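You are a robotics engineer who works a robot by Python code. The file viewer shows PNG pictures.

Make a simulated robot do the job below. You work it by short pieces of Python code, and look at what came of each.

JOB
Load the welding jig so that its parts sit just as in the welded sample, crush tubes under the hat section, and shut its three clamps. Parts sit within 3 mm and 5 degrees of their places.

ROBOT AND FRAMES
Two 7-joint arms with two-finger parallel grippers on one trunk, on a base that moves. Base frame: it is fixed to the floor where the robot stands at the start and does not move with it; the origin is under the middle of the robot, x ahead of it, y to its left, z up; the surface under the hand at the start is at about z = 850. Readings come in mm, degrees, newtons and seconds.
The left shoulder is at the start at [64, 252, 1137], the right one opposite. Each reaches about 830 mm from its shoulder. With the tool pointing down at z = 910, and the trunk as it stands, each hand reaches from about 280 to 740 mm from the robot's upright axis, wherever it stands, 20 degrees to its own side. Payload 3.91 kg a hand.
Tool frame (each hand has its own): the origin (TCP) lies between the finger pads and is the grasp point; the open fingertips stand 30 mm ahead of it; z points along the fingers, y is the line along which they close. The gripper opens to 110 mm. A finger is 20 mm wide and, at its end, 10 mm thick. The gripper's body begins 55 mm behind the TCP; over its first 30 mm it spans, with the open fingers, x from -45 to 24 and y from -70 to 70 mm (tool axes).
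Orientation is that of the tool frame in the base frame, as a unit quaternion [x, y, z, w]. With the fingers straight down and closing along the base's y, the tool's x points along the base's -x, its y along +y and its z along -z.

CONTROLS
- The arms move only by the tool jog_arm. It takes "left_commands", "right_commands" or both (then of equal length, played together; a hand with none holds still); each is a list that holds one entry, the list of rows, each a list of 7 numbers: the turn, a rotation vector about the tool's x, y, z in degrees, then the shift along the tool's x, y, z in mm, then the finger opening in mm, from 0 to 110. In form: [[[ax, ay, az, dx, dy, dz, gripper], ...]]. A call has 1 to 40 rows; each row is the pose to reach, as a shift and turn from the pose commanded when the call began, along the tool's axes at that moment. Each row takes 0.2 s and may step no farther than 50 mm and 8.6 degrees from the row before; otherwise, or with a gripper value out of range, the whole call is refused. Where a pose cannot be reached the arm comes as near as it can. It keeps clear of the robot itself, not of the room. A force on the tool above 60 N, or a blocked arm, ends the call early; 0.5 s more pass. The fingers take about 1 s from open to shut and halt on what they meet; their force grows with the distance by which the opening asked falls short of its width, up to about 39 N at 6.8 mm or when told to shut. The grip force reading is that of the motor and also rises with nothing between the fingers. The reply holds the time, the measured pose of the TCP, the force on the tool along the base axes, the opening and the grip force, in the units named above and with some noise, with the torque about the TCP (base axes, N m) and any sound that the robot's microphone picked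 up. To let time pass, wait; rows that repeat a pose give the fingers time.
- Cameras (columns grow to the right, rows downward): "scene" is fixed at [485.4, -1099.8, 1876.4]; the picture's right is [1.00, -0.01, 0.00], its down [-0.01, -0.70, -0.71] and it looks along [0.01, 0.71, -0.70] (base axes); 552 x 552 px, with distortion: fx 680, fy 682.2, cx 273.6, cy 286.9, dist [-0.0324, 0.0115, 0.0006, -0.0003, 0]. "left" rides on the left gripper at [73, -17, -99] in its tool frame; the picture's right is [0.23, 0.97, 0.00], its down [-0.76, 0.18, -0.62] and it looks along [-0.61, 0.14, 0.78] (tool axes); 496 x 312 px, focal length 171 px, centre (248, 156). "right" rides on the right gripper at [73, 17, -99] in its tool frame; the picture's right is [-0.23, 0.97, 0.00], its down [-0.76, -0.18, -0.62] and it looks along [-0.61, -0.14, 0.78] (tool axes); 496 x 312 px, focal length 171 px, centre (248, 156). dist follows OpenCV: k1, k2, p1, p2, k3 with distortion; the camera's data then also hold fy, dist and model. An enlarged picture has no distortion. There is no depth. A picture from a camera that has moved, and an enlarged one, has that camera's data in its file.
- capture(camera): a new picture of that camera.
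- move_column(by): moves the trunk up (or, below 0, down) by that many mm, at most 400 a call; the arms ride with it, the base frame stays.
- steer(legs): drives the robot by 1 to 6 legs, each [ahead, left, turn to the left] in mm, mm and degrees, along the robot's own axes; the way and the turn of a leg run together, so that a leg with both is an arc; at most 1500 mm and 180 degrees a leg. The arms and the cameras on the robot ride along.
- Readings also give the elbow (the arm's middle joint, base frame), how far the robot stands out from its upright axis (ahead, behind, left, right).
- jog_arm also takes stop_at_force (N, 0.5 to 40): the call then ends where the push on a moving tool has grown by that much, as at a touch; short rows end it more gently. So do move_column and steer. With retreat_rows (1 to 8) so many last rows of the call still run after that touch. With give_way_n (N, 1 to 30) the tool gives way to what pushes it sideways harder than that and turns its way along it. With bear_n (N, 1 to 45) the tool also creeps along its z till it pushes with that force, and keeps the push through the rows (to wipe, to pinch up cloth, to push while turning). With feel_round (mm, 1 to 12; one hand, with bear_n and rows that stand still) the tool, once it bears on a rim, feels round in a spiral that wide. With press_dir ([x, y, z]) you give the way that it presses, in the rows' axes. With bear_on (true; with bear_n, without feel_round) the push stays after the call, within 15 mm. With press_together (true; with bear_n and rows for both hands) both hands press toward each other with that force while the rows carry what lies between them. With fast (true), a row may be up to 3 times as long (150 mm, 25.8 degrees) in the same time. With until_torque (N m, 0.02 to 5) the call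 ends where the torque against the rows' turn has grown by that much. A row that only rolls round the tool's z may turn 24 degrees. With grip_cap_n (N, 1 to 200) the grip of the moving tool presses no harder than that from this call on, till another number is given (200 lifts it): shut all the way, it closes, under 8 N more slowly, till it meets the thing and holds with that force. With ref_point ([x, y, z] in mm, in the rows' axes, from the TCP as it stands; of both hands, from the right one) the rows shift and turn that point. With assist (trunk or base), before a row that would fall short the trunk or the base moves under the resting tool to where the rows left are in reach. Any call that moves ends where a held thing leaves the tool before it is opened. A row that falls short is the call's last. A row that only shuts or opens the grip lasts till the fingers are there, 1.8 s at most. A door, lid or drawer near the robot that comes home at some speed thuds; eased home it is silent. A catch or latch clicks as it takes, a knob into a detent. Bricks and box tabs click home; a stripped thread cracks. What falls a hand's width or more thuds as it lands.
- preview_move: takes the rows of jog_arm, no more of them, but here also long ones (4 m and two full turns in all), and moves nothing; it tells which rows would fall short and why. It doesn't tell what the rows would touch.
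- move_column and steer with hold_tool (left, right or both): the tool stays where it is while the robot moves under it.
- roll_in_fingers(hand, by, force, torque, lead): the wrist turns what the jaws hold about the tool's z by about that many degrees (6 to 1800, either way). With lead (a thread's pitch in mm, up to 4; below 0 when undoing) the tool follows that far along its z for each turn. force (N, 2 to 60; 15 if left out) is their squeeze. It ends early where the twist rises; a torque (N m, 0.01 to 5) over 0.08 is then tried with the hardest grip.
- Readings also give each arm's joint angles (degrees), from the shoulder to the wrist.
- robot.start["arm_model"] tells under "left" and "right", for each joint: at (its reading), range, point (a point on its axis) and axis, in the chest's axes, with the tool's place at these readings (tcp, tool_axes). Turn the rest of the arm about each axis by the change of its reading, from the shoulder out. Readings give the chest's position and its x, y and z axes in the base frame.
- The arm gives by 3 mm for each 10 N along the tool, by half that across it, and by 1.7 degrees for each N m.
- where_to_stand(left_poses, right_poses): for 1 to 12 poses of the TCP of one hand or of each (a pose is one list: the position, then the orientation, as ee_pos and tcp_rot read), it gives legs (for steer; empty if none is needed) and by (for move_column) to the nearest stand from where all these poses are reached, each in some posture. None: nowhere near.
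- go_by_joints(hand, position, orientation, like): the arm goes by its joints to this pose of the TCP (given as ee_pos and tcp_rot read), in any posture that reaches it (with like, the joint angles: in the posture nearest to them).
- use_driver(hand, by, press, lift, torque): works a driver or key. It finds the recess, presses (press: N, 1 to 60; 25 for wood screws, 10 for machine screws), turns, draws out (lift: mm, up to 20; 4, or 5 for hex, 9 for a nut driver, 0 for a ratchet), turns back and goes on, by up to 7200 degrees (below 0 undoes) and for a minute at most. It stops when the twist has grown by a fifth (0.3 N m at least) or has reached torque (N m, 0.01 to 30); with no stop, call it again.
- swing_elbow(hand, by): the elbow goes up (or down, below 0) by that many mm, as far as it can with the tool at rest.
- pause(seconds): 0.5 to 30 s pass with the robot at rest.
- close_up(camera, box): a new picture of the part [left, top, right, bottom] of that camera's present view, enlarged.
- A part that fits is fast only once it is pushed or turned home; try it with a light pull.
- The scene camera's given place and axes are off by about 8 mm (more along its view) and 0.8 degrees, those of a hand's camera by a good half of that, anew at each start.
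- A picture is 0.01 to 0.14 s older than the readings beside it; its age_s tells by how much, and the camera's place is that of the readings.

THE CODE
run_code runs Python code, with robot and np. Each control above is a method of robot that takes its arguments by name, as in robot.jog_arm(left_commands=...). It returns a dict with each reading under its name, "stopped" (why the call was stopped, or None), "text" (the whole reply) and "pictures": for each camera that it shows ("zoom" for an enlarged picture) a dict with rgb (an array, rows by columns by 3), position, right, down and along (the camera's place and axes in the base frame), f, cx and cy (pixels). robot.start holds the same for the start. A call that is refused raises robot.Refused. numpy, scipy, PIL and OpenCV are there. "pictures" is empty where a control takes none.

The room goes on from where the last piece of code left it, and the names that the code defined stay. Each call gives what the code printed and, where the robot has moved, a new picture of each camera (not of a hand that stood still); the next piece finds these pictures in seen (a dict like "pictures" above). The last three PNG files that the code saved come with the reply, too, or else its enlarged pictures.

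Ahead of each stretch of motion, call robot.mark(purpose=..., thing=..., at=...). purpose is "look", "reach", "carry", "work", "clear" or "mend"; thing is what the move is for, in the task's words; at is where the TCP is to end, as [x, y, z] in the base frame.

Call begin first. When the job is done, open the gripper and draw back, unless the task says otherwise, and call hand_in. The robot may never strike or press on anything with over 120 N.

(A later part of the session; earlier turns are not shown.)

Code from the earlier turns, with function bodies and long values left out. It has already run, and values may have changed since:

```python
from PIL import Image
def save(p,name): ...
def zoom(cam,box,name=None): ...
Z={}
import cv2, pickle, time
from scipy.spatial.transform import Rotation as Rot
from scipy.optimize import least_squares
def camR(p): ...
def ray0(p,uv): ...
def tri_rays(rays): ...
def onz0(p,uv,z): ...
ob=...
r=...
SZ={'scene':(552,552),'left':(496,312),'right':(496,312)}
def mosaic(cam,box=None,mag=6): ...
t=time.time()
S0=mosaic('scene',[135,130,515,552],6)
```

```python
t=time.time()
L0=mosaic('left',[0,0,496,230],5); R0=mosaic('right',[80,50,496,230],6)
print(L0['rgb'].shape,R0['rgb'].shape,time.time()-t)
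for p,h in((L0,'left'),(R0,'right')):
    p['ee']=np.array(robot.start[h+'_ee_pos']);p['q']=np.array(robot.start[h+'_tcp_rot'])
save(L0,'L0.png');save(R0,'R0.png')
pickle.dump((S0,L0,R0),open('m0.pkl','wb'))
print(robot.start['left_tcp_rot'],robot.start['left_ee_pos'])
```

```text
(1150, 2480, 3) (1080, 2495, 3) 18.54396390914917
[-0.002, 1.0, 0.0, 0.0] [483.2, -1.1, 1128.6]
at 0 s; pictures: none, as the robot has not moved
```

View /workdir/runs/start0/S0.png

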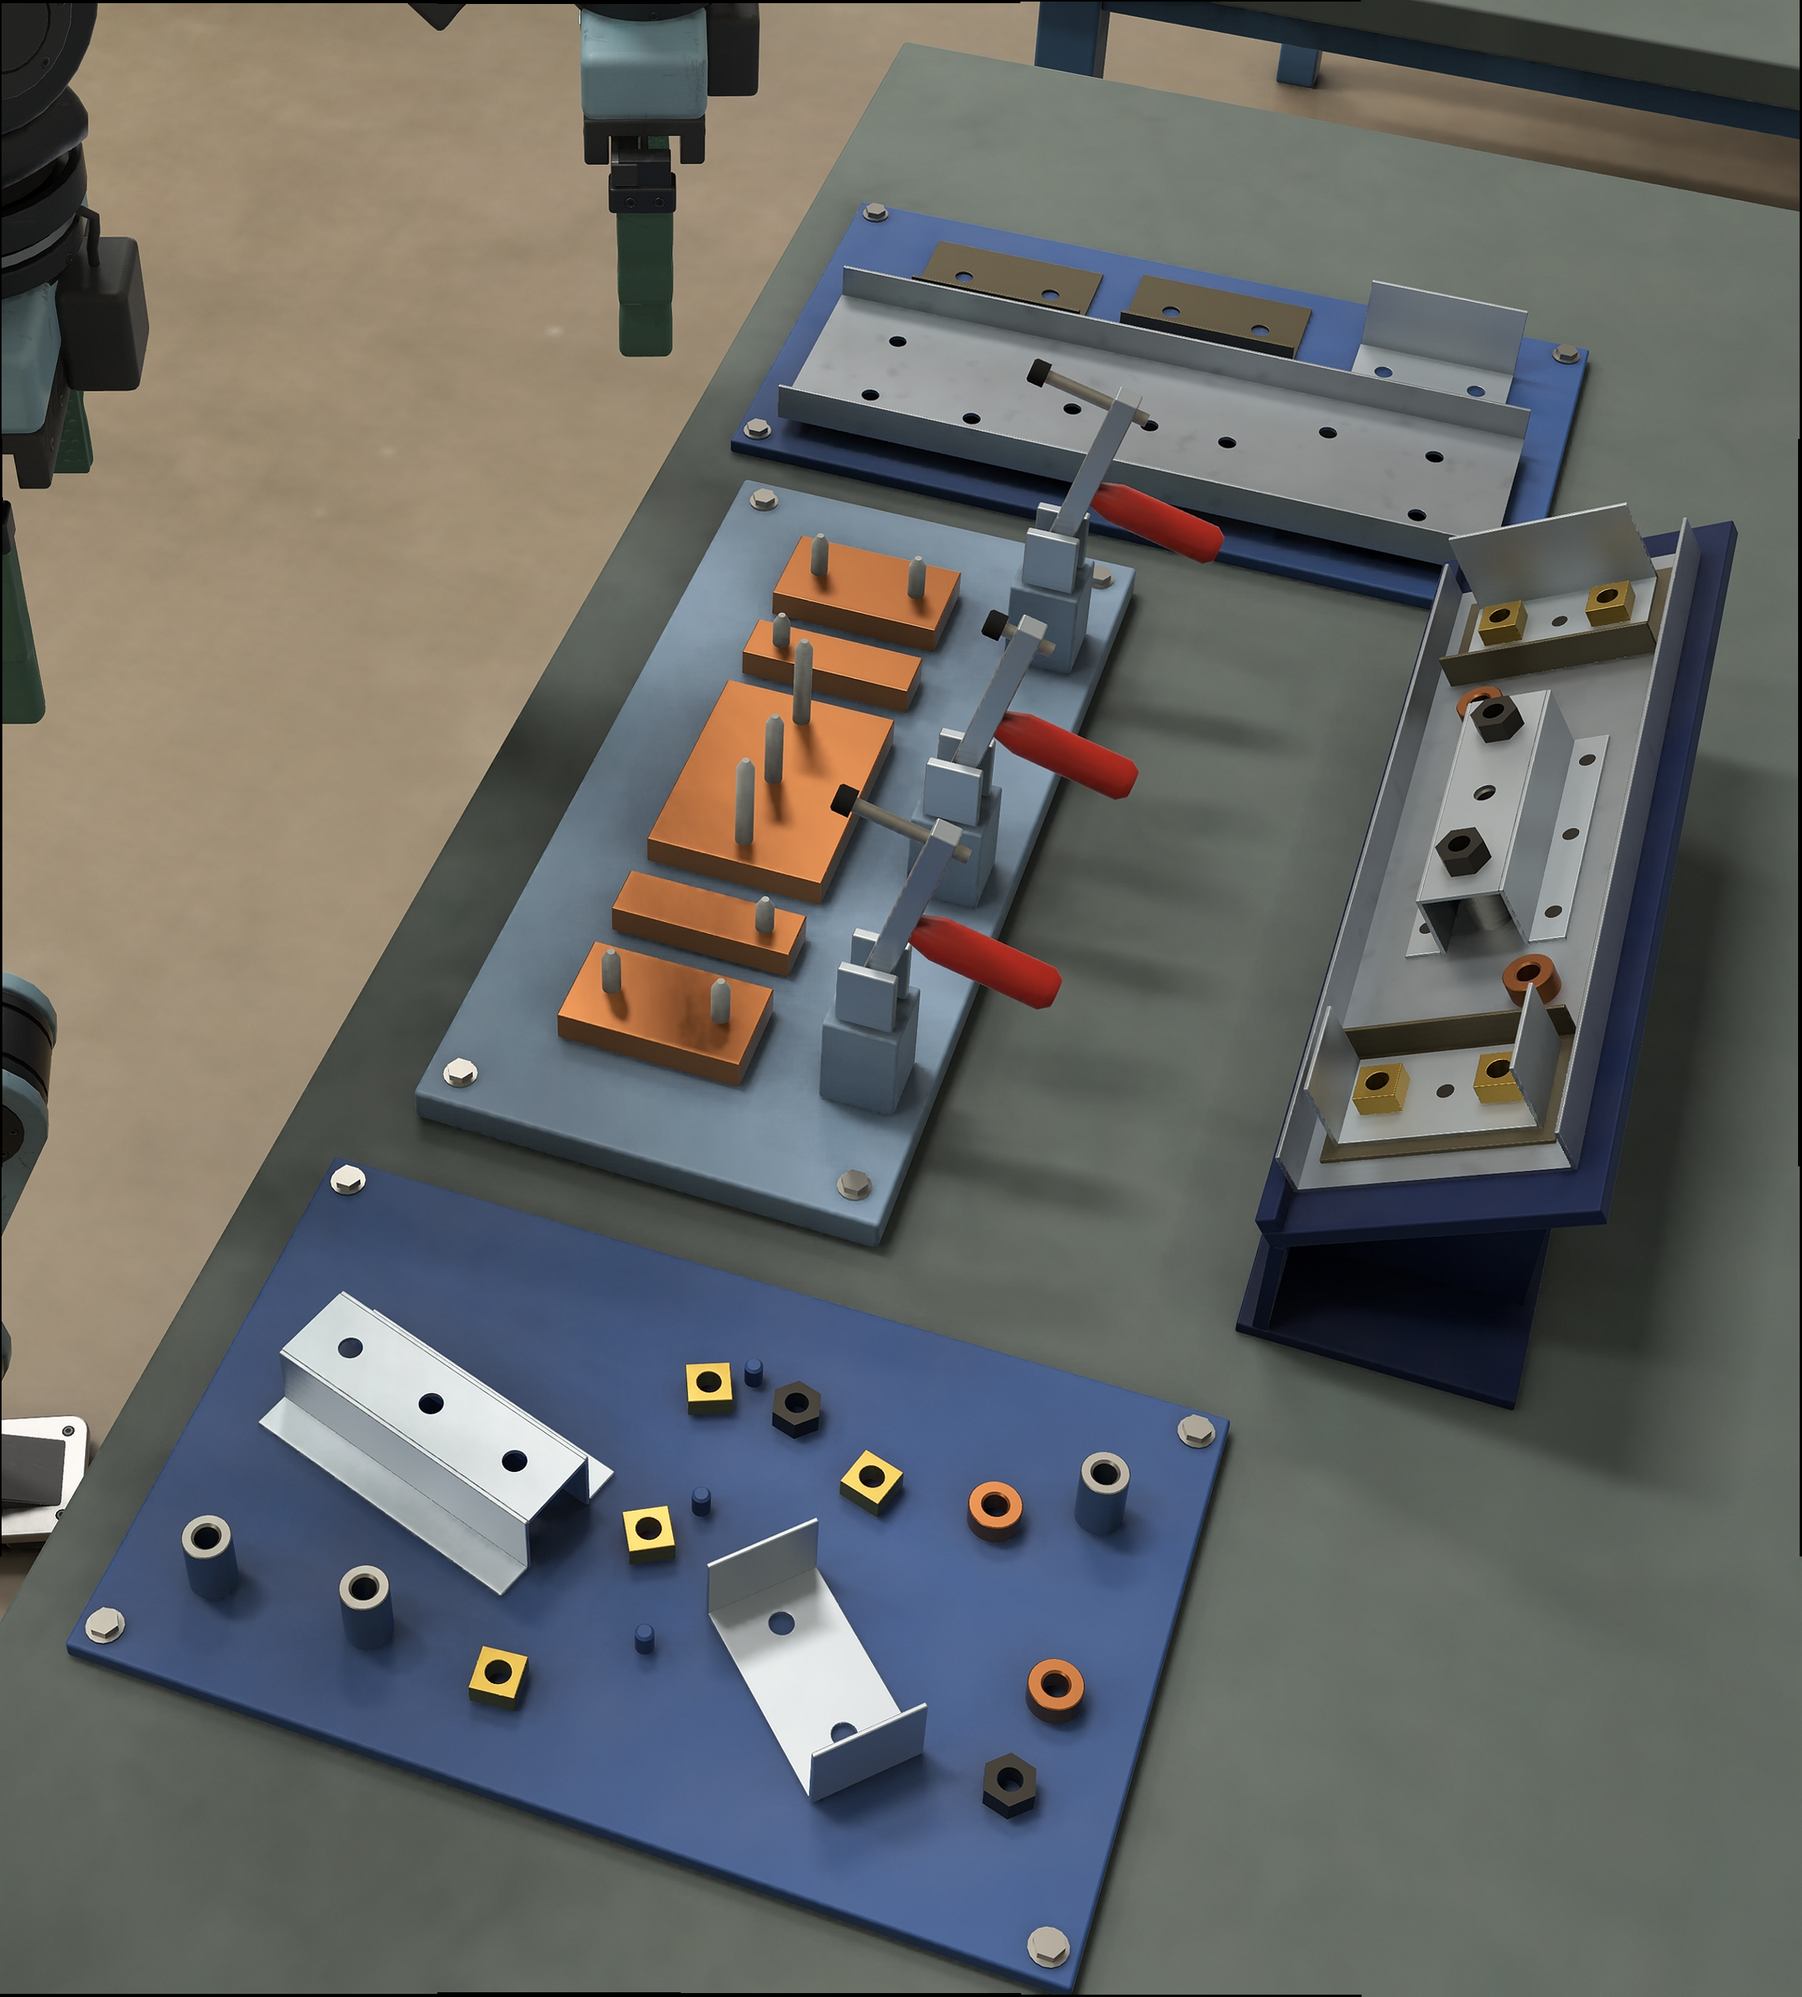

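View /workdir/runs/start0/L0.png

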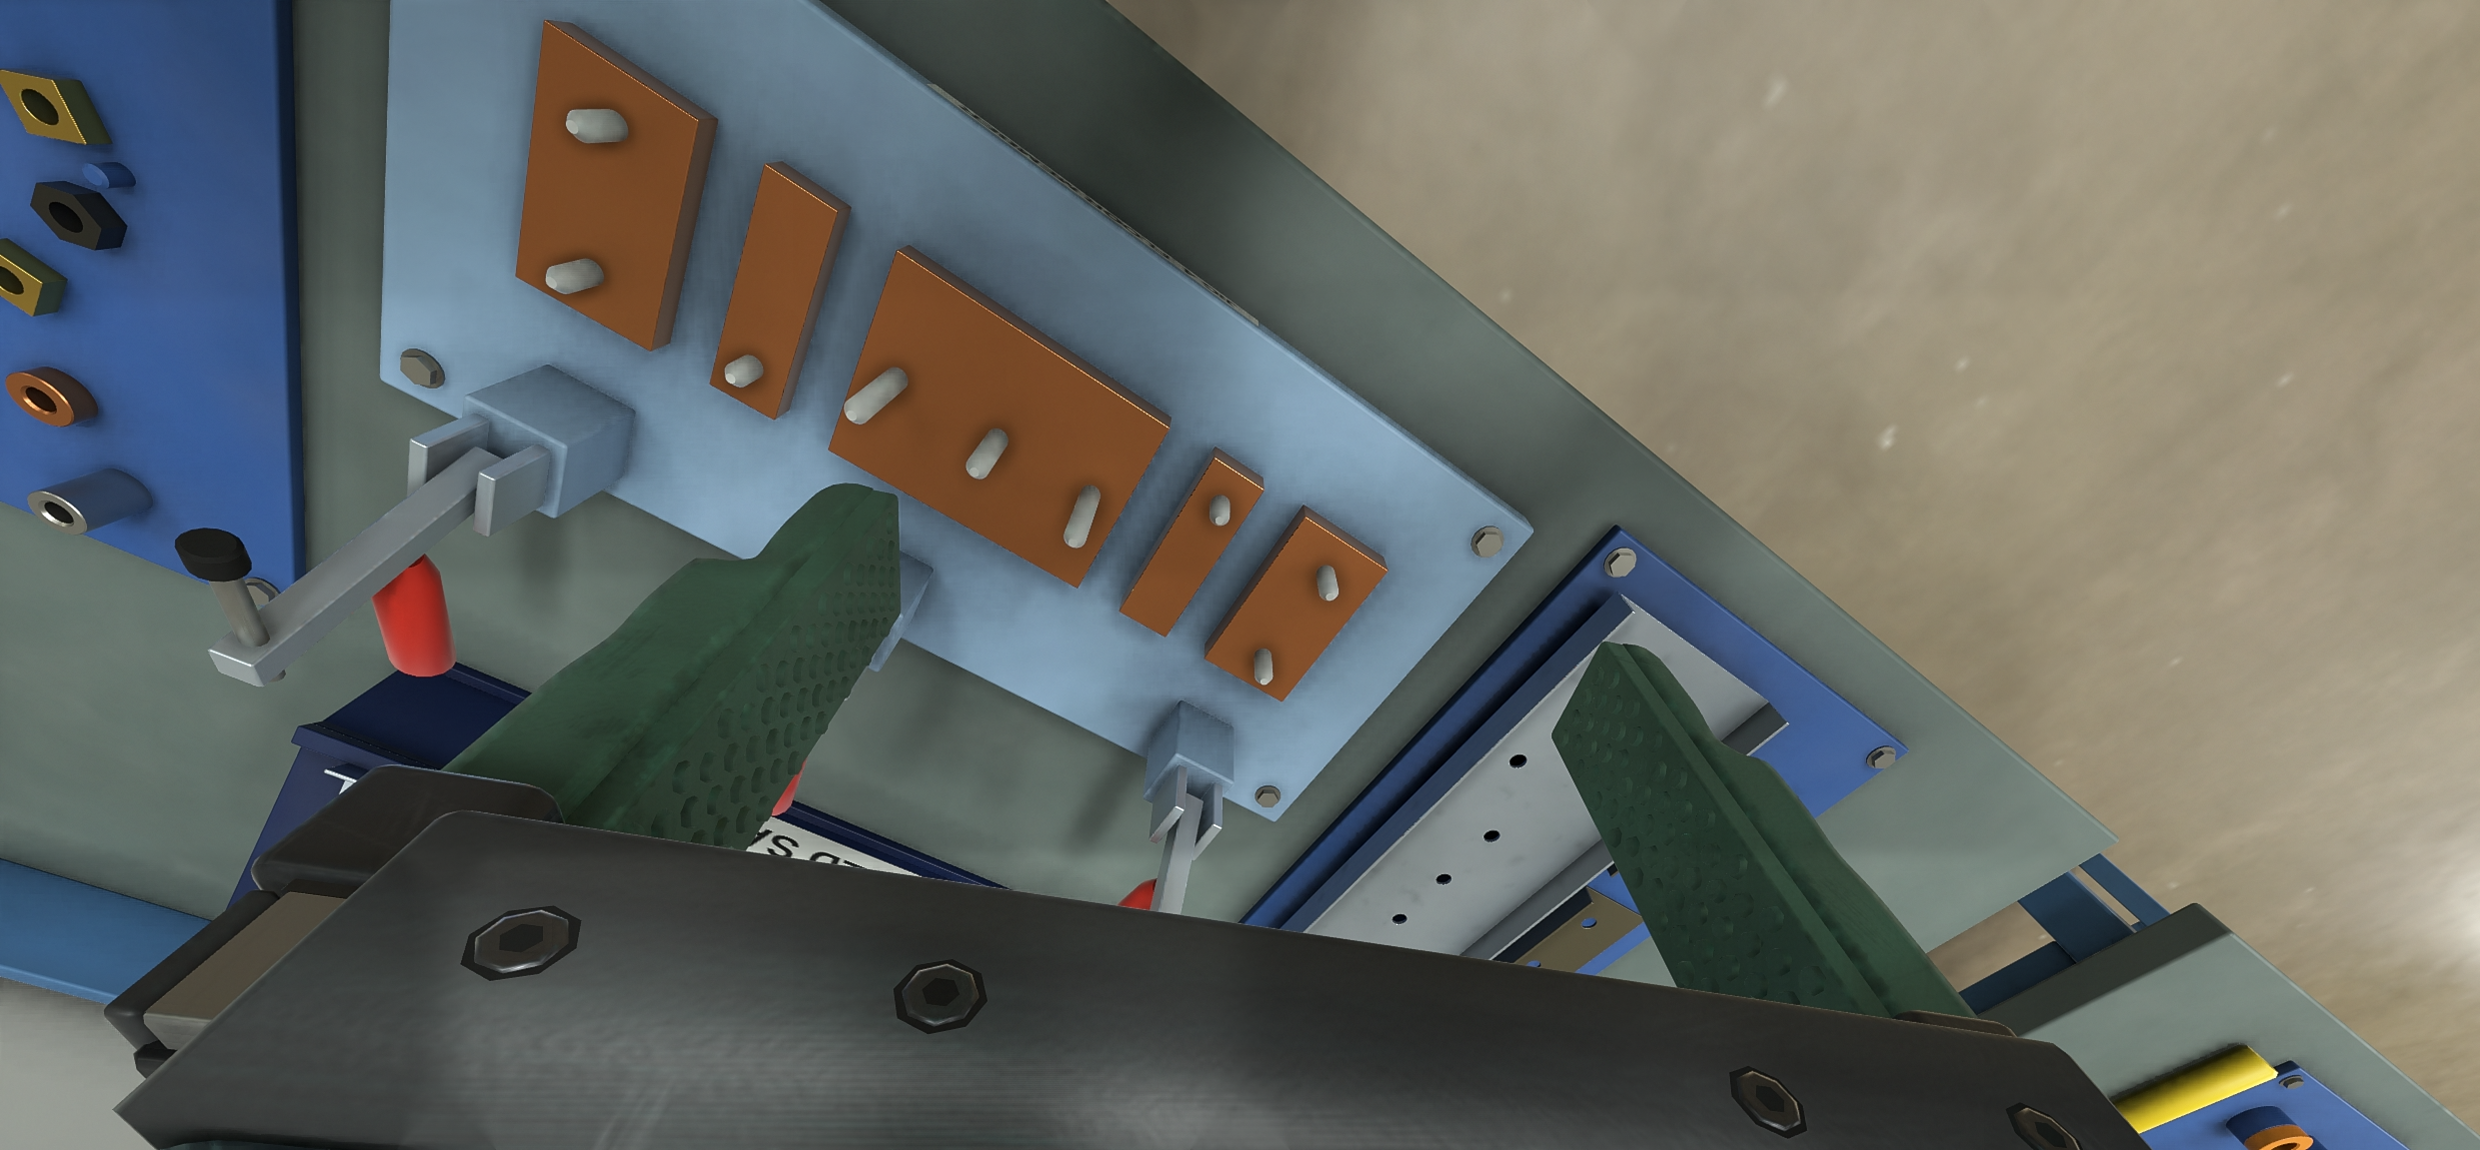

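View /workdir/runs/start0/R0.png

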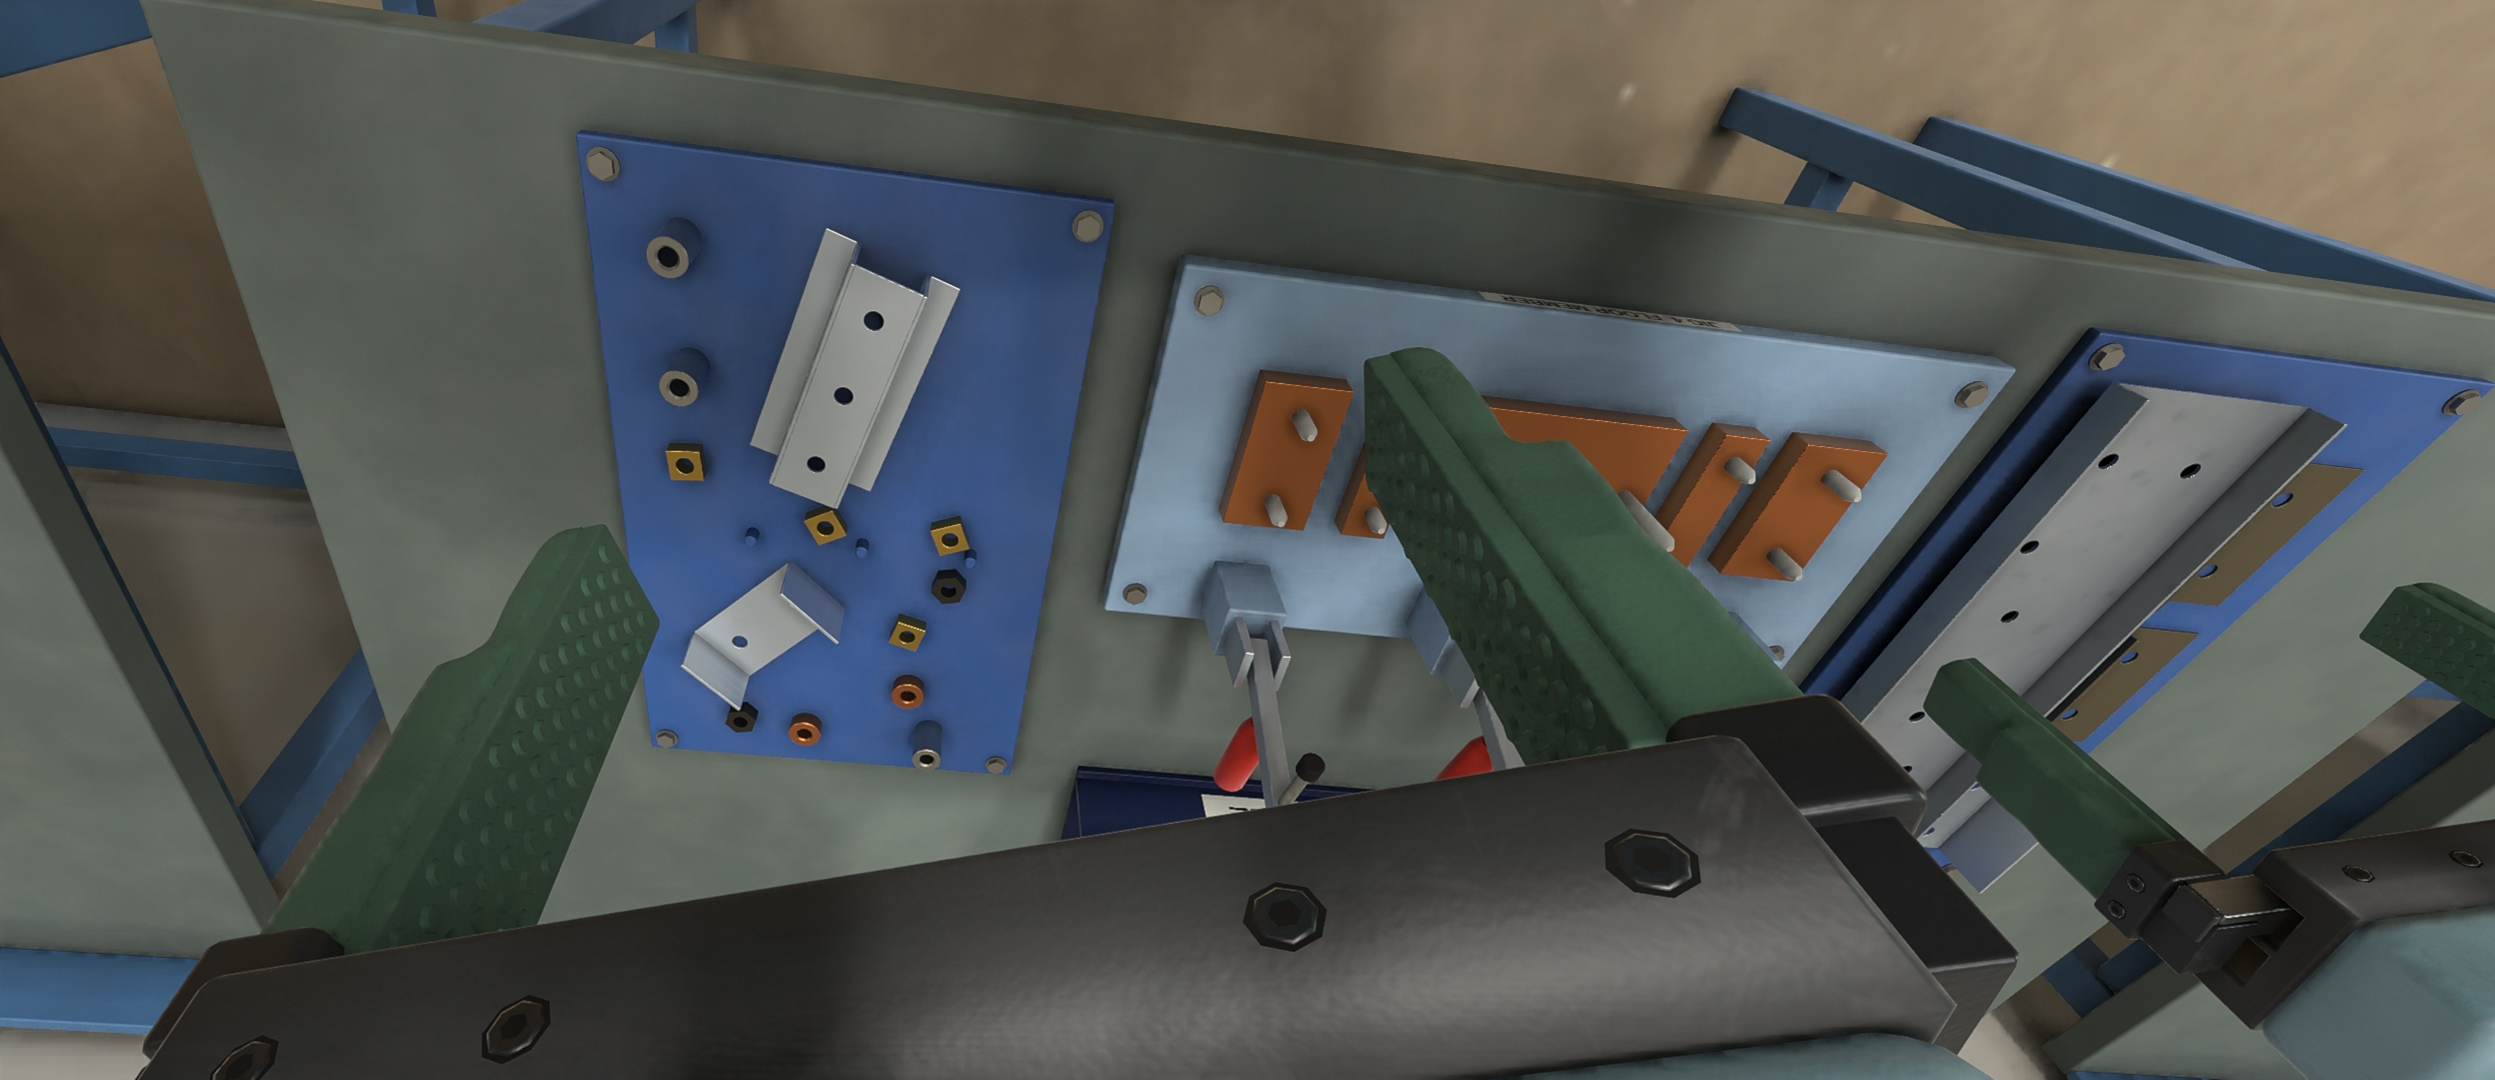

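```python
k=2287/1820
def sc(u,v): return ((u+.5)*k-.5,(v+.5)*k-.5)
PICS={'S0':S0,'L0':L0,'R0':R0}
OBS=[] # (pic,point,uv,sigma)
def add(pic,d,s=1.5,f=None):
    for n,uv in d.items(): OBS.append((pic,n,np.array(f(*uv) if f else uv,float),s))
add('S0',dict(P1=(617,960),P2=(728,990),P3=(772,907),P4=(753,768),P5=(783,723),P6=(812,648),P7=(789,621),P8=(828,541),P9=(927,564),
 B1a=(563,1023),B1b=(747,1074),B1c=(781,998),B1d=(602,951),B2a=(618,916),B2b=(796,964),B2c=(814,925),B2d=(638,880),
 B3a=(654,846),B3b=(829,891),B3c=(903,727),B3d=(736,687),B4a=(750,657),B4b=(916,697),B4c=(931,664),B4d=(767,626),
 B5a=(781,598),B5b=(943,636),B5c=(970,578),B5d=(809,541),
 JB1=(464,1079),JB2=(863,1192),JB3=(1112,579),JB4=(771,500),
 TB1=(105,1638),TB2=(1060,1963),TB3=(1209,1441),TB4=(351,1187),FB1=(764,429),FB4=(884,211),FB3=(1583,353),
 SQ1=(716,1396),SQ2=(881,1491),SQ3=(655,1543),SQ4=(503,1688),HX1=(804,1417),HX2=(1020,1797),CU1=(1005,1519),CU2=(1066,1701),
 TU1=(208,1551),TU2=(367,1602),TU3=(1116,1487),HH1=(353,1361),HH2=(435,1417),HH3=(519,1475),
 C1=(879,399),C2=(906,345),C3=(981,422),C4=(1083,413),C5=(1161,430),C6=(1239,447),C7=(1341,437),C8=(1431,520),C9=(1448,461),
 D1a=(973,279),D1b=(1061,297),D2a=(1182,315),D2b=(1272,333),LA=(1397,376),LB=(1490,395),
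 CW1=(786,389),CW2=(852,269),CW3=(1546,413),U1=(715,1581),U2=(825,1534),U3=(935,1721),U4=(821,1774)),1.5,sc)
add('L0',dict(P1=(572,126),P2=(552,281),P3=(733,378),P4=(852,415),P5=(974,472),P6=(1072,543),P7=(1220,519),P8=(1331,596),P9=(1265,681),
 B1a=(544,21),B1b=(516,276),B1c=(650,351),B1d=(698,120),B2a=(765,165),B2b=(710,383),B2c=(775,419),B2d=(837,211),
 B3a=(898,251),B3b=(829,449),B3c=(1078,588),B3d=(1168,428),B4a=(1215,457),B4b=(1120,611),B4c=(1166,636),B4d=(1262,488),
 B5a=(1306,517),B5b=(1205,658),B5c=(1283,701),B5d=(1387,570),JB2=(419,369),JB3=(1268,797),JB4=(1488,543),FB1=(1622,563),FB4=(1884,759),
 SQ1=(39,106),HX1=(66,217),CU1=(40,399),TU3=(58,513),C3=(1518,761),C4=(1491,836),C5=(1443,879),C6=(1399,918),D2a=(1589,923),CW1=(1634,611),CW2=(1788,723)),1.5)
add('R0',dict(P1=(1312,437),P2=(1280,523),P3=(1381,529),P7=(1751,479),P8=(1858,498),P9=(1799,576),
 B1a=(1260,382),B1b=(1223,521),B1c=(1303,530),B1d=(1352,392),B2b=(1340,533),B3d=(1686,430),B4a=(1726,435),B4d=(1769,440),B5a=(1810,445),B5b=(1722,573),B5d=(1886,453),
 JB1=(1209,301),JB2=(1135,595),JB4=(1973,395),TB1=(601,165),TB2=(666,740),TB3=(996,766),TB4=(1088,227),FB1=(2110,357),FB4=(2466,404),
 SQ1=(950,540),SQ2=(907,637),SQ3=(825,528),SQ4=(685,465),HX1=(948,591),HX2=(740,721),CU1=(908,696),CU2=(804,734),TU1=(667,257),TU2=(679,388),TU3=(927,759),
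 HH1=(873,321),HH2=(843,396),HH3=(816,464),C1=(2108,461),C2=(2190,471),C3=(2029,547),C4=(2009,616),C6=(1917,716),D1a=(2282,499),D1b=(2208,571),D2a=(2130,657),D2b=(2070,714),
 CW1=(2148,399),CW2=(2346,424),U1=(780,596),U2=(838,642),U3=(739,709),U4=(682,666)),1.5)
# points fixed to tools: (pic, hand, ee, q, tool point, uv, sigma)
TOBS=[]
def addt(pic,src,pt,uv,s=5): TOBS.append((pic,PICS[src]['ee'],PICS[src]['q'],np.array(pt,float),np.array(uv,float),s,src))
for pt,uv in [((10,-55,30),(898,490)),((-10,-55,30),(900,622)),((10,55,30),(1603,639)),((-10,55,30),(1550,736))]: addt('L0','L0',pt,uv)
for pt,uv in [((10,-55,30),(605,521)),((-10,-55,30),(661,622)),((10,55,30),(1364,358)),((-10,55,30),(1365,480))]: addt('R0','R0',pt,uv)
for pt,uv in [((10,55,30),(2398,586)),((-10,55,30),(2358,637)),((10,-55,30),(1975,657))]: addt('R0','L0',pt,uv)
addt('S0','L0',(0,-63,30),sc(652,360),5); addt('S0','R0',(-10,-63,30),sc(47,730),5); addt('S0','R0',(-10,55,30),sc(95,477),5)
ZG={}
for n in ['B%d%s'%(i,c) for i in range(1,6) for c in 'abcd']: ZG[n]='blk'
for n in ['JB1','JB2','JB3','JB4']: ZG[n]='jb'
for n in ['TB1','TB2','TB3','TB4','FB1','FB3','FB4']: ZG[n]='tb'
for g,l in dict(sq='SQ1 SQ2 SQ3 SQ4',hx='HX1 HX2',cu='CU1 CU2',tu='TU1 TU2 TU3',hh='HH1 HH2 HH3',c='C1 C2 C3 C4 C5 C6 C7 C8 C9',d='D1a D1b D2a D2b LA LB',cw='CW1 CW2 CW3',u='U1 U2 U3 U4',pe='P1 P2 P8 P9',pb='P3 P7',pt='P4 P6').items():
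    for n in l.split(): ZG[n]=g
CAL={c:np.zeros(6) for c in SZ}
def cam_pose(p,cal=None):
    c=(cal or CAL)[p['cam']]; R=camR(p)
    return np.array(p['position'])+R@c[:3], R@Rot.from_rotvec(np.radians(c[3:])).as_matrix()
def proj(p,X,cal=None):
    o,R=cam_pose(p,cal); v=(np.asarray(X,float)-o)@R
    return np.stack([v[...,0]/v[...,2]*p['f']+p['cx'],v[...,1]/v[...,2]*p['f']+p['cy']],-1)
def ray(p,uv):
    o,R=cam_pose(p); d=R@np.array([(uv[0]-p['cx'])/p['f'],(uv[1]-p['cy'])/p['f'],1.]); return o,d/np.linalg.norm(d)
def onz(p,uv,z):
    o,d=ray(p,uv); return o+d*(z-o[2])/d[2]
PT={}
def BA(verbose=True):
    names=sorted({o[1] for o in OBS}); gs=sorted({ZG.get(n,n) for n in names})
    for n in names:
        if n not in PT:
            o=[o for o in OBS if o[1]==n]
            PT[n]=tri_rays([ray(PICS[a[0]],a[2]) for a in o])[0] if len(o)>1 else onz(PICS[o[0][0]],o[0][2],860)
    ni={n:i for i,n in enumerate(names)}; gi=np.array([gs.index(ZG.get(n,n)) for n in names])
    x0=np.concatenate([CAL['scene'],CAL['left'],CAL['right'],np.array([PT[n][:2] for n in names]).ravel(),[np.mean([PT[n][2] for n in names if ZG.get(n,n)==g]) for g in gs]])
    byp={}
    for o in OBS: byp.setdefault(o[0],[]).append(o)
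    def un(x):
        cal=dict(scene=x[:6],left=x[6:12],right=x[12:18]); xy=x[18:18+2*len(names)].reshape(-1,2); z=x[18+2*len(names):]
        return cal,np.c_[xy,z[gi]]
    def res(x):
        cal,P=un(x); r=[cal['scene']/[5,5,8,.5,.5,.5],cal['left']/[3,3,4,.3,.3,.3],cal['right']/[3,3,4,.3,.3,.3]]
        for pn,l in byp.items():
            r.append(((proj(PICS[pn],P[[ni[o[1]] for o in l]],cal)-np.array([o[2] for o in l]))/np.array([o[3] for o in l])[:,None]).ravel())
        for pn,ee,q,pt,uv,s,_ in TOBS:
            r.append((proj(PICS[pn],ee+Rot.from_quat(q).apply(pt),cal)-uv)/s)
        return np.concatenate(r)
    s=least_squares(res,x0,loss='soft_l1',f_scale=2)
    cal,P=un(s.x); CAL.update(cal)
    for n in names: PT[n]=P[ni[n]]
    cov=np.sqrt(np.diag(np.linalg.pinv(s.jac.T@s.jac)))
    print('cost',s.cost,len(s.fun)); print(CAL); print(cov[:18].reshape(3,6))
    for pn,l in byp.items():
        e=np.array([proj(PICS[pn],PT[o[1]])-o[2] for o in l]); print(pn,'rms',np.sqrt((e**2).mean()),[(o[1],np.round(ee,1)) for o,ee in zip(l,e) if np.abs(ee).max()>2*o[3]])
    for pn,ee,q,pt,uv,sg,_ in TOBS: print(pn,pt,proj(PICS[pn],ee+Rot.from_quat(q).apply(pt))-uv)
    print({g:(round(z,1),round(c,1)) for g,z,c in zip(gs,s.x[18+2*len(names):],cov[18+2*len(names):])})
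BA()
for n in sorted(PT): print(n,PT[n])
```

```text
cost 38.631275681292124 398
{'scene': array([-1.3 , -7.57, -4.91,  0.26, -0.47, -0.41]), 'left': array([-2.42,  2.31, 12.75,  0.12,  0.03,  0.58]), 'right': array([ 2.08, -1.11, -3.91, -0.16,  0.65,  0.35])}
[[2.38 1.9  3.04 0.08 0.1  0.11]
 [0.48 0.55 0.63 0.12 0.11 0.09]
 [0.52 0.49 0.75 0.1  0.09 0.08]]
S0 rms 0.4535225289699068 []
L0 rms 0.4430816176472315 []
R0 rms 0.6845575930513396 [('B1a', array([ 4.9, -0.3]))]
L0 [ 10. -55.  30.] [2.06 5.06]
L0 [-10. -55.  30.] [ 3.   -4.61]
L0 [10. 55. 30.] [-2.54  0.66]
L0 [-10.  55.  30.] [-3.15  1.9 ]
R0 [ 10. -55.  30.] [ 2.16 -2.95]
R0 [-10. -55.  30.] [ 3.63 -1.32]
R0 [10. 55. 30.] [-7.41 -0.62]
R0 [-10.  55.  30.] [-5.96  3.  ]
R0 [10. 55. 30.] [-0.19  0.5 ]
R0 [-10.  55.  30.] [0.24 1.69]
R0 [ 10. -55.  30.] [ 5.21 -0.73]
S0 [  0. -63.  30.] [-0.31 -7.46]
S0 [-10. -63.  30.] [-3.64 -8.12]
S0 [-10.  55.  30.] [-4.48 -0.85]
{'P5': (np.float64(915.7), np.float64(1.1)), 'blk': (np.float64(877.3), np.float64(1.0)), 'c': (np.float64(866.5), np.float64(1.2)), 'cu': (np.float64(865.3), np.float64(1.2)), 'cw': (np.float64(884.1), np.float64(1.4)), 'd': (np.float64(857.4), np.float64(1.4)), 'hh': (np.float64(885.6), np.float64(1.2)), 'hx': (np.float64(864.4), np.float64(1.2)), 'jb': (np.float64(866.9), np.float64(1.1)), 'pb': (np.float64(894.2), np.float64(1.1)), 'pe': (np.float64(899.5), np.float64(1.0)), 'pt': (np.float64(925.5), np.float64(1.0)), 'sq': (np.float64(864.3), np.float64(1.2)), 'tb': (np.float64(858.8), np.float64(1.2)), 'tu': (np.float64(882.9), np.float64(1.2)), 'u': (np.float64(887.4), np.float64(1.2))}
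B1a [ 446.4  -224.69  877.3 ]
B1b [ 520.88 -251.84  877.3 ]
B1c [ 536.05 -211.09  877.3 ]
B1d [ 461.52 -183.83  877.3 ]
B2a [ 468.6 -164.1  877.3]
B2b [ 542.88 -191.79  877.3 ]
B2c [ 551.21 -169.58  877.3 ]
B2d [ 476.75 -142.46  877.3 ]
B3a [ 483.86 -122.59  877.3 ]
B3b [ 558.34 -150.1   877.3 ]
B3c [595.91 -48.91 877.3 ]
B3d [521.24 -22.22 877.3 ]
B4a [528.2   -2.25 877.3 ]
B4b [602.91 -29.47 877.3 ]
B4c [611.01  -7.47 877.3 ]
B4d [536.3   19.05 877.3 ]
B5a [543.72  39.44 877.3 ]
B5b [618.03  12.04 877.3 ]
B5c [633.3  52.7 877.3]
B5d [558.42  79.49 877.3 ]
C1 [598.66 203.37 866.5 ]
C2 [615.15 248.37 866.5 ]
C3 [649.2  183.87 866.5 ]
C4 [701.2  191.12 866.5 ]
C5 [739.08 177.19 866.5 ]
C6 [776.41 163.44 866.5 ]
C7 [828.64 171.11 866.5 ]
C8 [862.54 106.62 866.5 ]
C9 [878.88 151.89 866.5 ]
CU1 [ 610.42 -451.92  865.3 ]
CU2 [ 625.83 -524.79  865.3 ]
CW1 [550.55 188.99 884.05]
CW2 [588.37 290.94 884.05]
CW3 [927.45 167.71 884.05]
D1a [655.42 317.87 857.42]
D1b [701.04 301.63 857.42]
D2a [763.65 285.87 857.42]
D2b [808.92 269.41 857.42]
FB1 [539.88 187.76 858.84]
FB3 [967.88 249.56 858.84]
FB4 [610.92 378.79 858.84]
HH1 [ 371.52 -396.14  885.63]
HH2 [ 403.06 -420.91  885.63]
HH3 [ 434.45 -445.7   885.63]
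HX1 [ 539.29 -407.12  864.42]
HX2 [ 606.92 -560.12  864.42]
JB1 [ 405.6  -245.11  866.94]
JB2 [ 565.78 -303.88  866.94]
JB3 [702.19  62.97 866.94]
JB4 [541.37 121.48 866.94]
LA [868.39 232.42 857.42]
LB [913.47 216.34 857.42]
P1 [ 468.31 -209.31  899.49]
P2 [ 513.43 -226.06  899.49]
P3 [ 533.11 -175.08  894.16]
P4 [ 525.73 -123.68  925.5 ]
P5 [539.77 -86.14 915.71]
P6 [553.71 -48.7  925.5 ]
P7 [545.78   3.77 894.16]
P8 [565.54  54.33 899.49]
P9 [610.79  37.58 899.49]
SQ1 [ 506.33 -397.54  864.33]
SQ2 [ 566.14 -439.31  864.33]
SQ3 [ 483.3  -460.76  864.33]
SQ4 [ 430.15 -518.33  864.33]
TB1 [ 287.96 -494.98  858.84]
TB2 [ 615.89 -615.82  858.84]
TB3 [ 689.95 -414.76  858.84]
TB4 [ 362.14 -293.98  858.84]
TU1 [ 324.94 -474.84  882.92]
TU2 [ 382.59 -495.45  882.92]
TU3 [ 649.29 -450.02  882.92]
U1 [ 504.43 -490.57  887.43]
U2 [ 543.49 -471.65  887.43]
U3 [ 577.8  -544.45  887.43]
U4 [ 538.61 -563.52  887.43]
at 0 s; pictures: none, as the robot has not moved
```

```python
def fit2d(A,B):
    A=np.array(A,float);B=np.array(B,float);a=A-A.mean(0);b=B-B.mean(0)
    th=np.arctan2((a[:,0]*b[:,1]-a[:,1]*b[:,0]).sum(),(a*b).sum()); R=np.array([[np.cos(th),-np.sin(th)],[np.sin(th),np.cos(th)]])
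    t=B.mean(0)-R@A.mean(0); return t,np.degrees(th),(B-t)@R
# jig frame: a = away from the robot, b = to the left
PIN=dict(P1=(-24,-140),P2=(24,-140),P3=(25,-86),P4=(0,-40),P5=(0,0),P6=(0,40),P7=(-25,86),P8=(-24,140),P9=(24,140))
JO,JA,loc=fit2d(list(PIN.values()),[PT[n][:2] for n in PIN]); print(JO,JA);print(loc)
def Rz(a): return Rot.from_euler('z',a,degrees=True).as_matrix()
def toJ(X): return (np.asarray(X,float)-[*JO,0])@Rz(JA)
def frJ(x): return np.asarray(x,float)@Rz(JA).T+[*JO,0]
for n in sorted(PT): print(n,toJ(PT[n]),end='; ')
def onplane(p,uv,X0,n):
    o,d=ray(p,uv); return o+d*((np.array(X0)-o)@n)/(d@n)
eb=Rz(JA)[:,1]; ea=Rz(JA)[:,0]
print()
print('padface',toJ(tri_rays([ray(S0,sc(843,804)),ray(L0,(212,547)),ray(R0,(1311,768))])[0]))
print('armend',toJ(tri_rays([ray(S0,sc(956,840)),ray(L0,(234,668))])[0]))
for b,d in [(-140,dict(pad=(843,804),armend=(956,840),hend=(1065,1001),hroot=(922,936),armlow=(886,975),spend=(978,862))),(0,dict(pad=(996,628),armend=(1044,633),hend=(1142,790),hroot=(1008,730),armlow=(975,770))),(140,dict(pad=(1041,373),armend=(1141,401),hend=(1229,553),hroot=(1104,497),armlow=(1074,535)))]:
    print(b,{n:toJ(onplane(S0,sc(*uv),frJ([0,b,0]),eb)) for n,uv in d.items()})
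print('cheek',toJ(tri_rays([ray(S0,sc(848,972)),ray(L0,(426,446))])[0]))
print('post',[toJ(onz(S0,sc(*uv),863)) for uv in [(828,1107),(903,1125)]])
print('edge',[toJ(onz(S0,sc(*uv),850)) for uv in [(913,43),(0,1635)]])
print('robot',toJ([0,0,0]))
def crop(p,box,name,s=1,pts=None):
    im=p['rgb'][box[1]:box[3],box[0]:box[2]]
    im=cv2.resize(im,None,fx=s,fy=s,interpolation=cv2.INTER_CUBIC)
    Image.fromarray(im).save(name)
crop(S0,[1750,620,2230,1220],'a.png',2)
crop(S0,[1580,1000,2060,1600],'b.png',2)
zl=zoom('scene',[0,250,250,552],'c.png')
```

```text
[539.57 -85.92] -20.264898703115637
[[ -24.11 -140.44]
 [  24.02 -140.52]
 [  24.82  -85.88]
 [   0.09  -40.21]
 [   0.26   -0.14]
 [   0.36   39.82]
 [ -25.24   86.28]
 [ -24.22  140.57]
 [  24.03  140.53]]
B1a [ -39.34 -162.45  877.3 ]; B1b [  39.93 -162.13  877.3 ]; B1c [  40.05 -118.64  877.3 ]; B1d [ -39.31 -118.88  877.3 ]; B2a [-39.5  -97.92 877.3 ]; B2b [ 39.77 -98.17 877.3 ]; B2c [ 39.89 -74.45 877.3 ]; B2d [-39.35 -74.79 877.3 ]; B3a [-39.56 -53.7  877.3 ]; B3b [ 39.83 -53.7  877.3 ]; B3c [ 40.03  54.23 877.3 ]; B3d [-39.26  53.41 877.3 ]; B4a [-39.65  74.56 877.3 ]; B4b [ 39.87  74.89 877.3 ]; B4c [ 39.85  98.34 877.3 ]; B4d [-39.43  97.34 877.3 ]; B5a [-39.53 119.04 877.3 ]; B5b [ 39.67 119.07 877.3 ]; B5c [ 39.91 162.5  877.3 ]; B5d [-39.61 161.7  877.3 ]; C1 [-44.76 291.85 866.5 ]; C2 [-44.89 339.78 866.5 ]; C3 [  9.39 291.06 866.5 ]; C4 [ 55.66 315.87 866.5 ]; C5 [ 96.03 315.93 866.5 ]; C6 [135.81 315.96 866.5 ]; C7 [182.15 341.25 866.5 ]; C8 [236.28 292.49 866.5 ]; C9 [235.94 340.61 866.5 ]; CU1 [ 193.23 -318.8   865.3 ]; CU2 [ 232.92 -381.82  865.3 ]; CW1 [-84.92 261.7  884.05]; CW2 [-84.76 370.44 884.05]; CW3 [276.02 372.28 884.05]; D1a [-31.18 418.92 857.42]; D1b [ 17.24 419.48 857.42]; D2a [ 81.43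 426.39 857.42]; D2b [129.6  426.63 857.42]; FB1 [-94.51 256.85 858.84]; FB3 [285.59 463.07 858.84]; FB4 [-94.03 460.66 858.84]; HH1 [ -50.2  -349.23  885.63]; HH2 [ -12.04 -361.54  885.63]; HH3 [  25.99 -373.92  885.63]; HX1 [ 110.99 -301.42  864.42]; HX2 [ 227.43 -421.52  864.42]; JB1 [ -70.54 -195.74  866.94]; JB2 [ 100.07 -195.39  866.94]; JB3 [100.98 196.   866.94]; JB4 [-70.15 195.18 866.94]; LA [198.2  412.52 857.42]; LB [246.06 413.05 857.42]; P1 [ -24.11 -140.44  899.49]; P2 [  24.02 -140.52  899.49]; P3 [ 24.82 -85.88 894.16]; P4 [  0.09 -40.21 925.5 ]; P5 [  0.26  -0.14 915.71]; P6 [  0.36  39.82 925.5 ]; P7 [-25.24  86.28 894.16]; P8 [-24.22 140.57 899.49]; P9 [ 24.03 140.53 899.49]; SQ1 [  76.75 -303.85  864.33]; SQ2 [ 147.32 -322.31  864.33]; SQ3 [  77.04 -371.13  864.33]; SQ4 [  47.12 -443.55  864.33]; TB1 [ -94.35 -470.89  858.84]; TB2 [ 255.13 -470.66  858.84]; TB3 [ 254.97 -256.4   858.84]; TB4 [ -94.38 -256.64  858.84]; TU1 [ -66.64 -439.19  882.92]; TU2 [  -5.42 -438.55  882.92]; TU3 [ 229.04 -303.56  882.92]; U1 [ 107.18 -391.78  887.43]; U2 [ 137.28 -360.49  887.43]; U3 [ 194.68 -416.9   887.43]; U4 [ 164.52 -448.38  887.43]; 
padface [  69.59 -140.95 1023.23]
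armend [ 112.75 -140.76 1018.71]
-140 {'pad': array([  68.04, -140.  , 1021.6 ]), 'armend': array([ 112.5 , -140.  , 1017.82]), 'hend': array([ 160.9 , -140.  ,  945.78]), 'hroot': array([ 102.53, -140.  ,  961.03]), 'armlow': array([  89.35, -140.  ,  933.39]), 'spend': array([ 121.64, -140.  , 1009.21])}
0 {'pad': array([ 89.77,  -0.  , 998.68]), 'armend': array([ 109.74,    0.  , 1002.11]), 'hend': array([158.31,   0.  , 928.51]), 'hroot': array([ 99.04,  -0.  , 943.87]), 'armlow': array([ 86.58,   0.  , 916.08])}
140 {'pad': array([  68.63,  140.  , 1022.47]), 'armend': array([ 113.49,  140.  , 1019.13]), 'hend': array([161.11, 140.  , 946.7 ]), 'hroot': array([102.6 , 140.  , 962.28]), 'armlow': array([ 91.17, 140.  , 936.79])}
cheek [  76.47 -148.33  939.2 ]
post [array([  72.97, -155.51,  863.  ]), array([ 104.39, -154.06,  863.  ])]
edge [array([-132.35,  643.48,  850.  ]), array([-133.59, -478.46,  850.  ])]
robot [-535.93 -106.28    0.  ]
at 0 s; pictures: a.png, b.png, c.png
```

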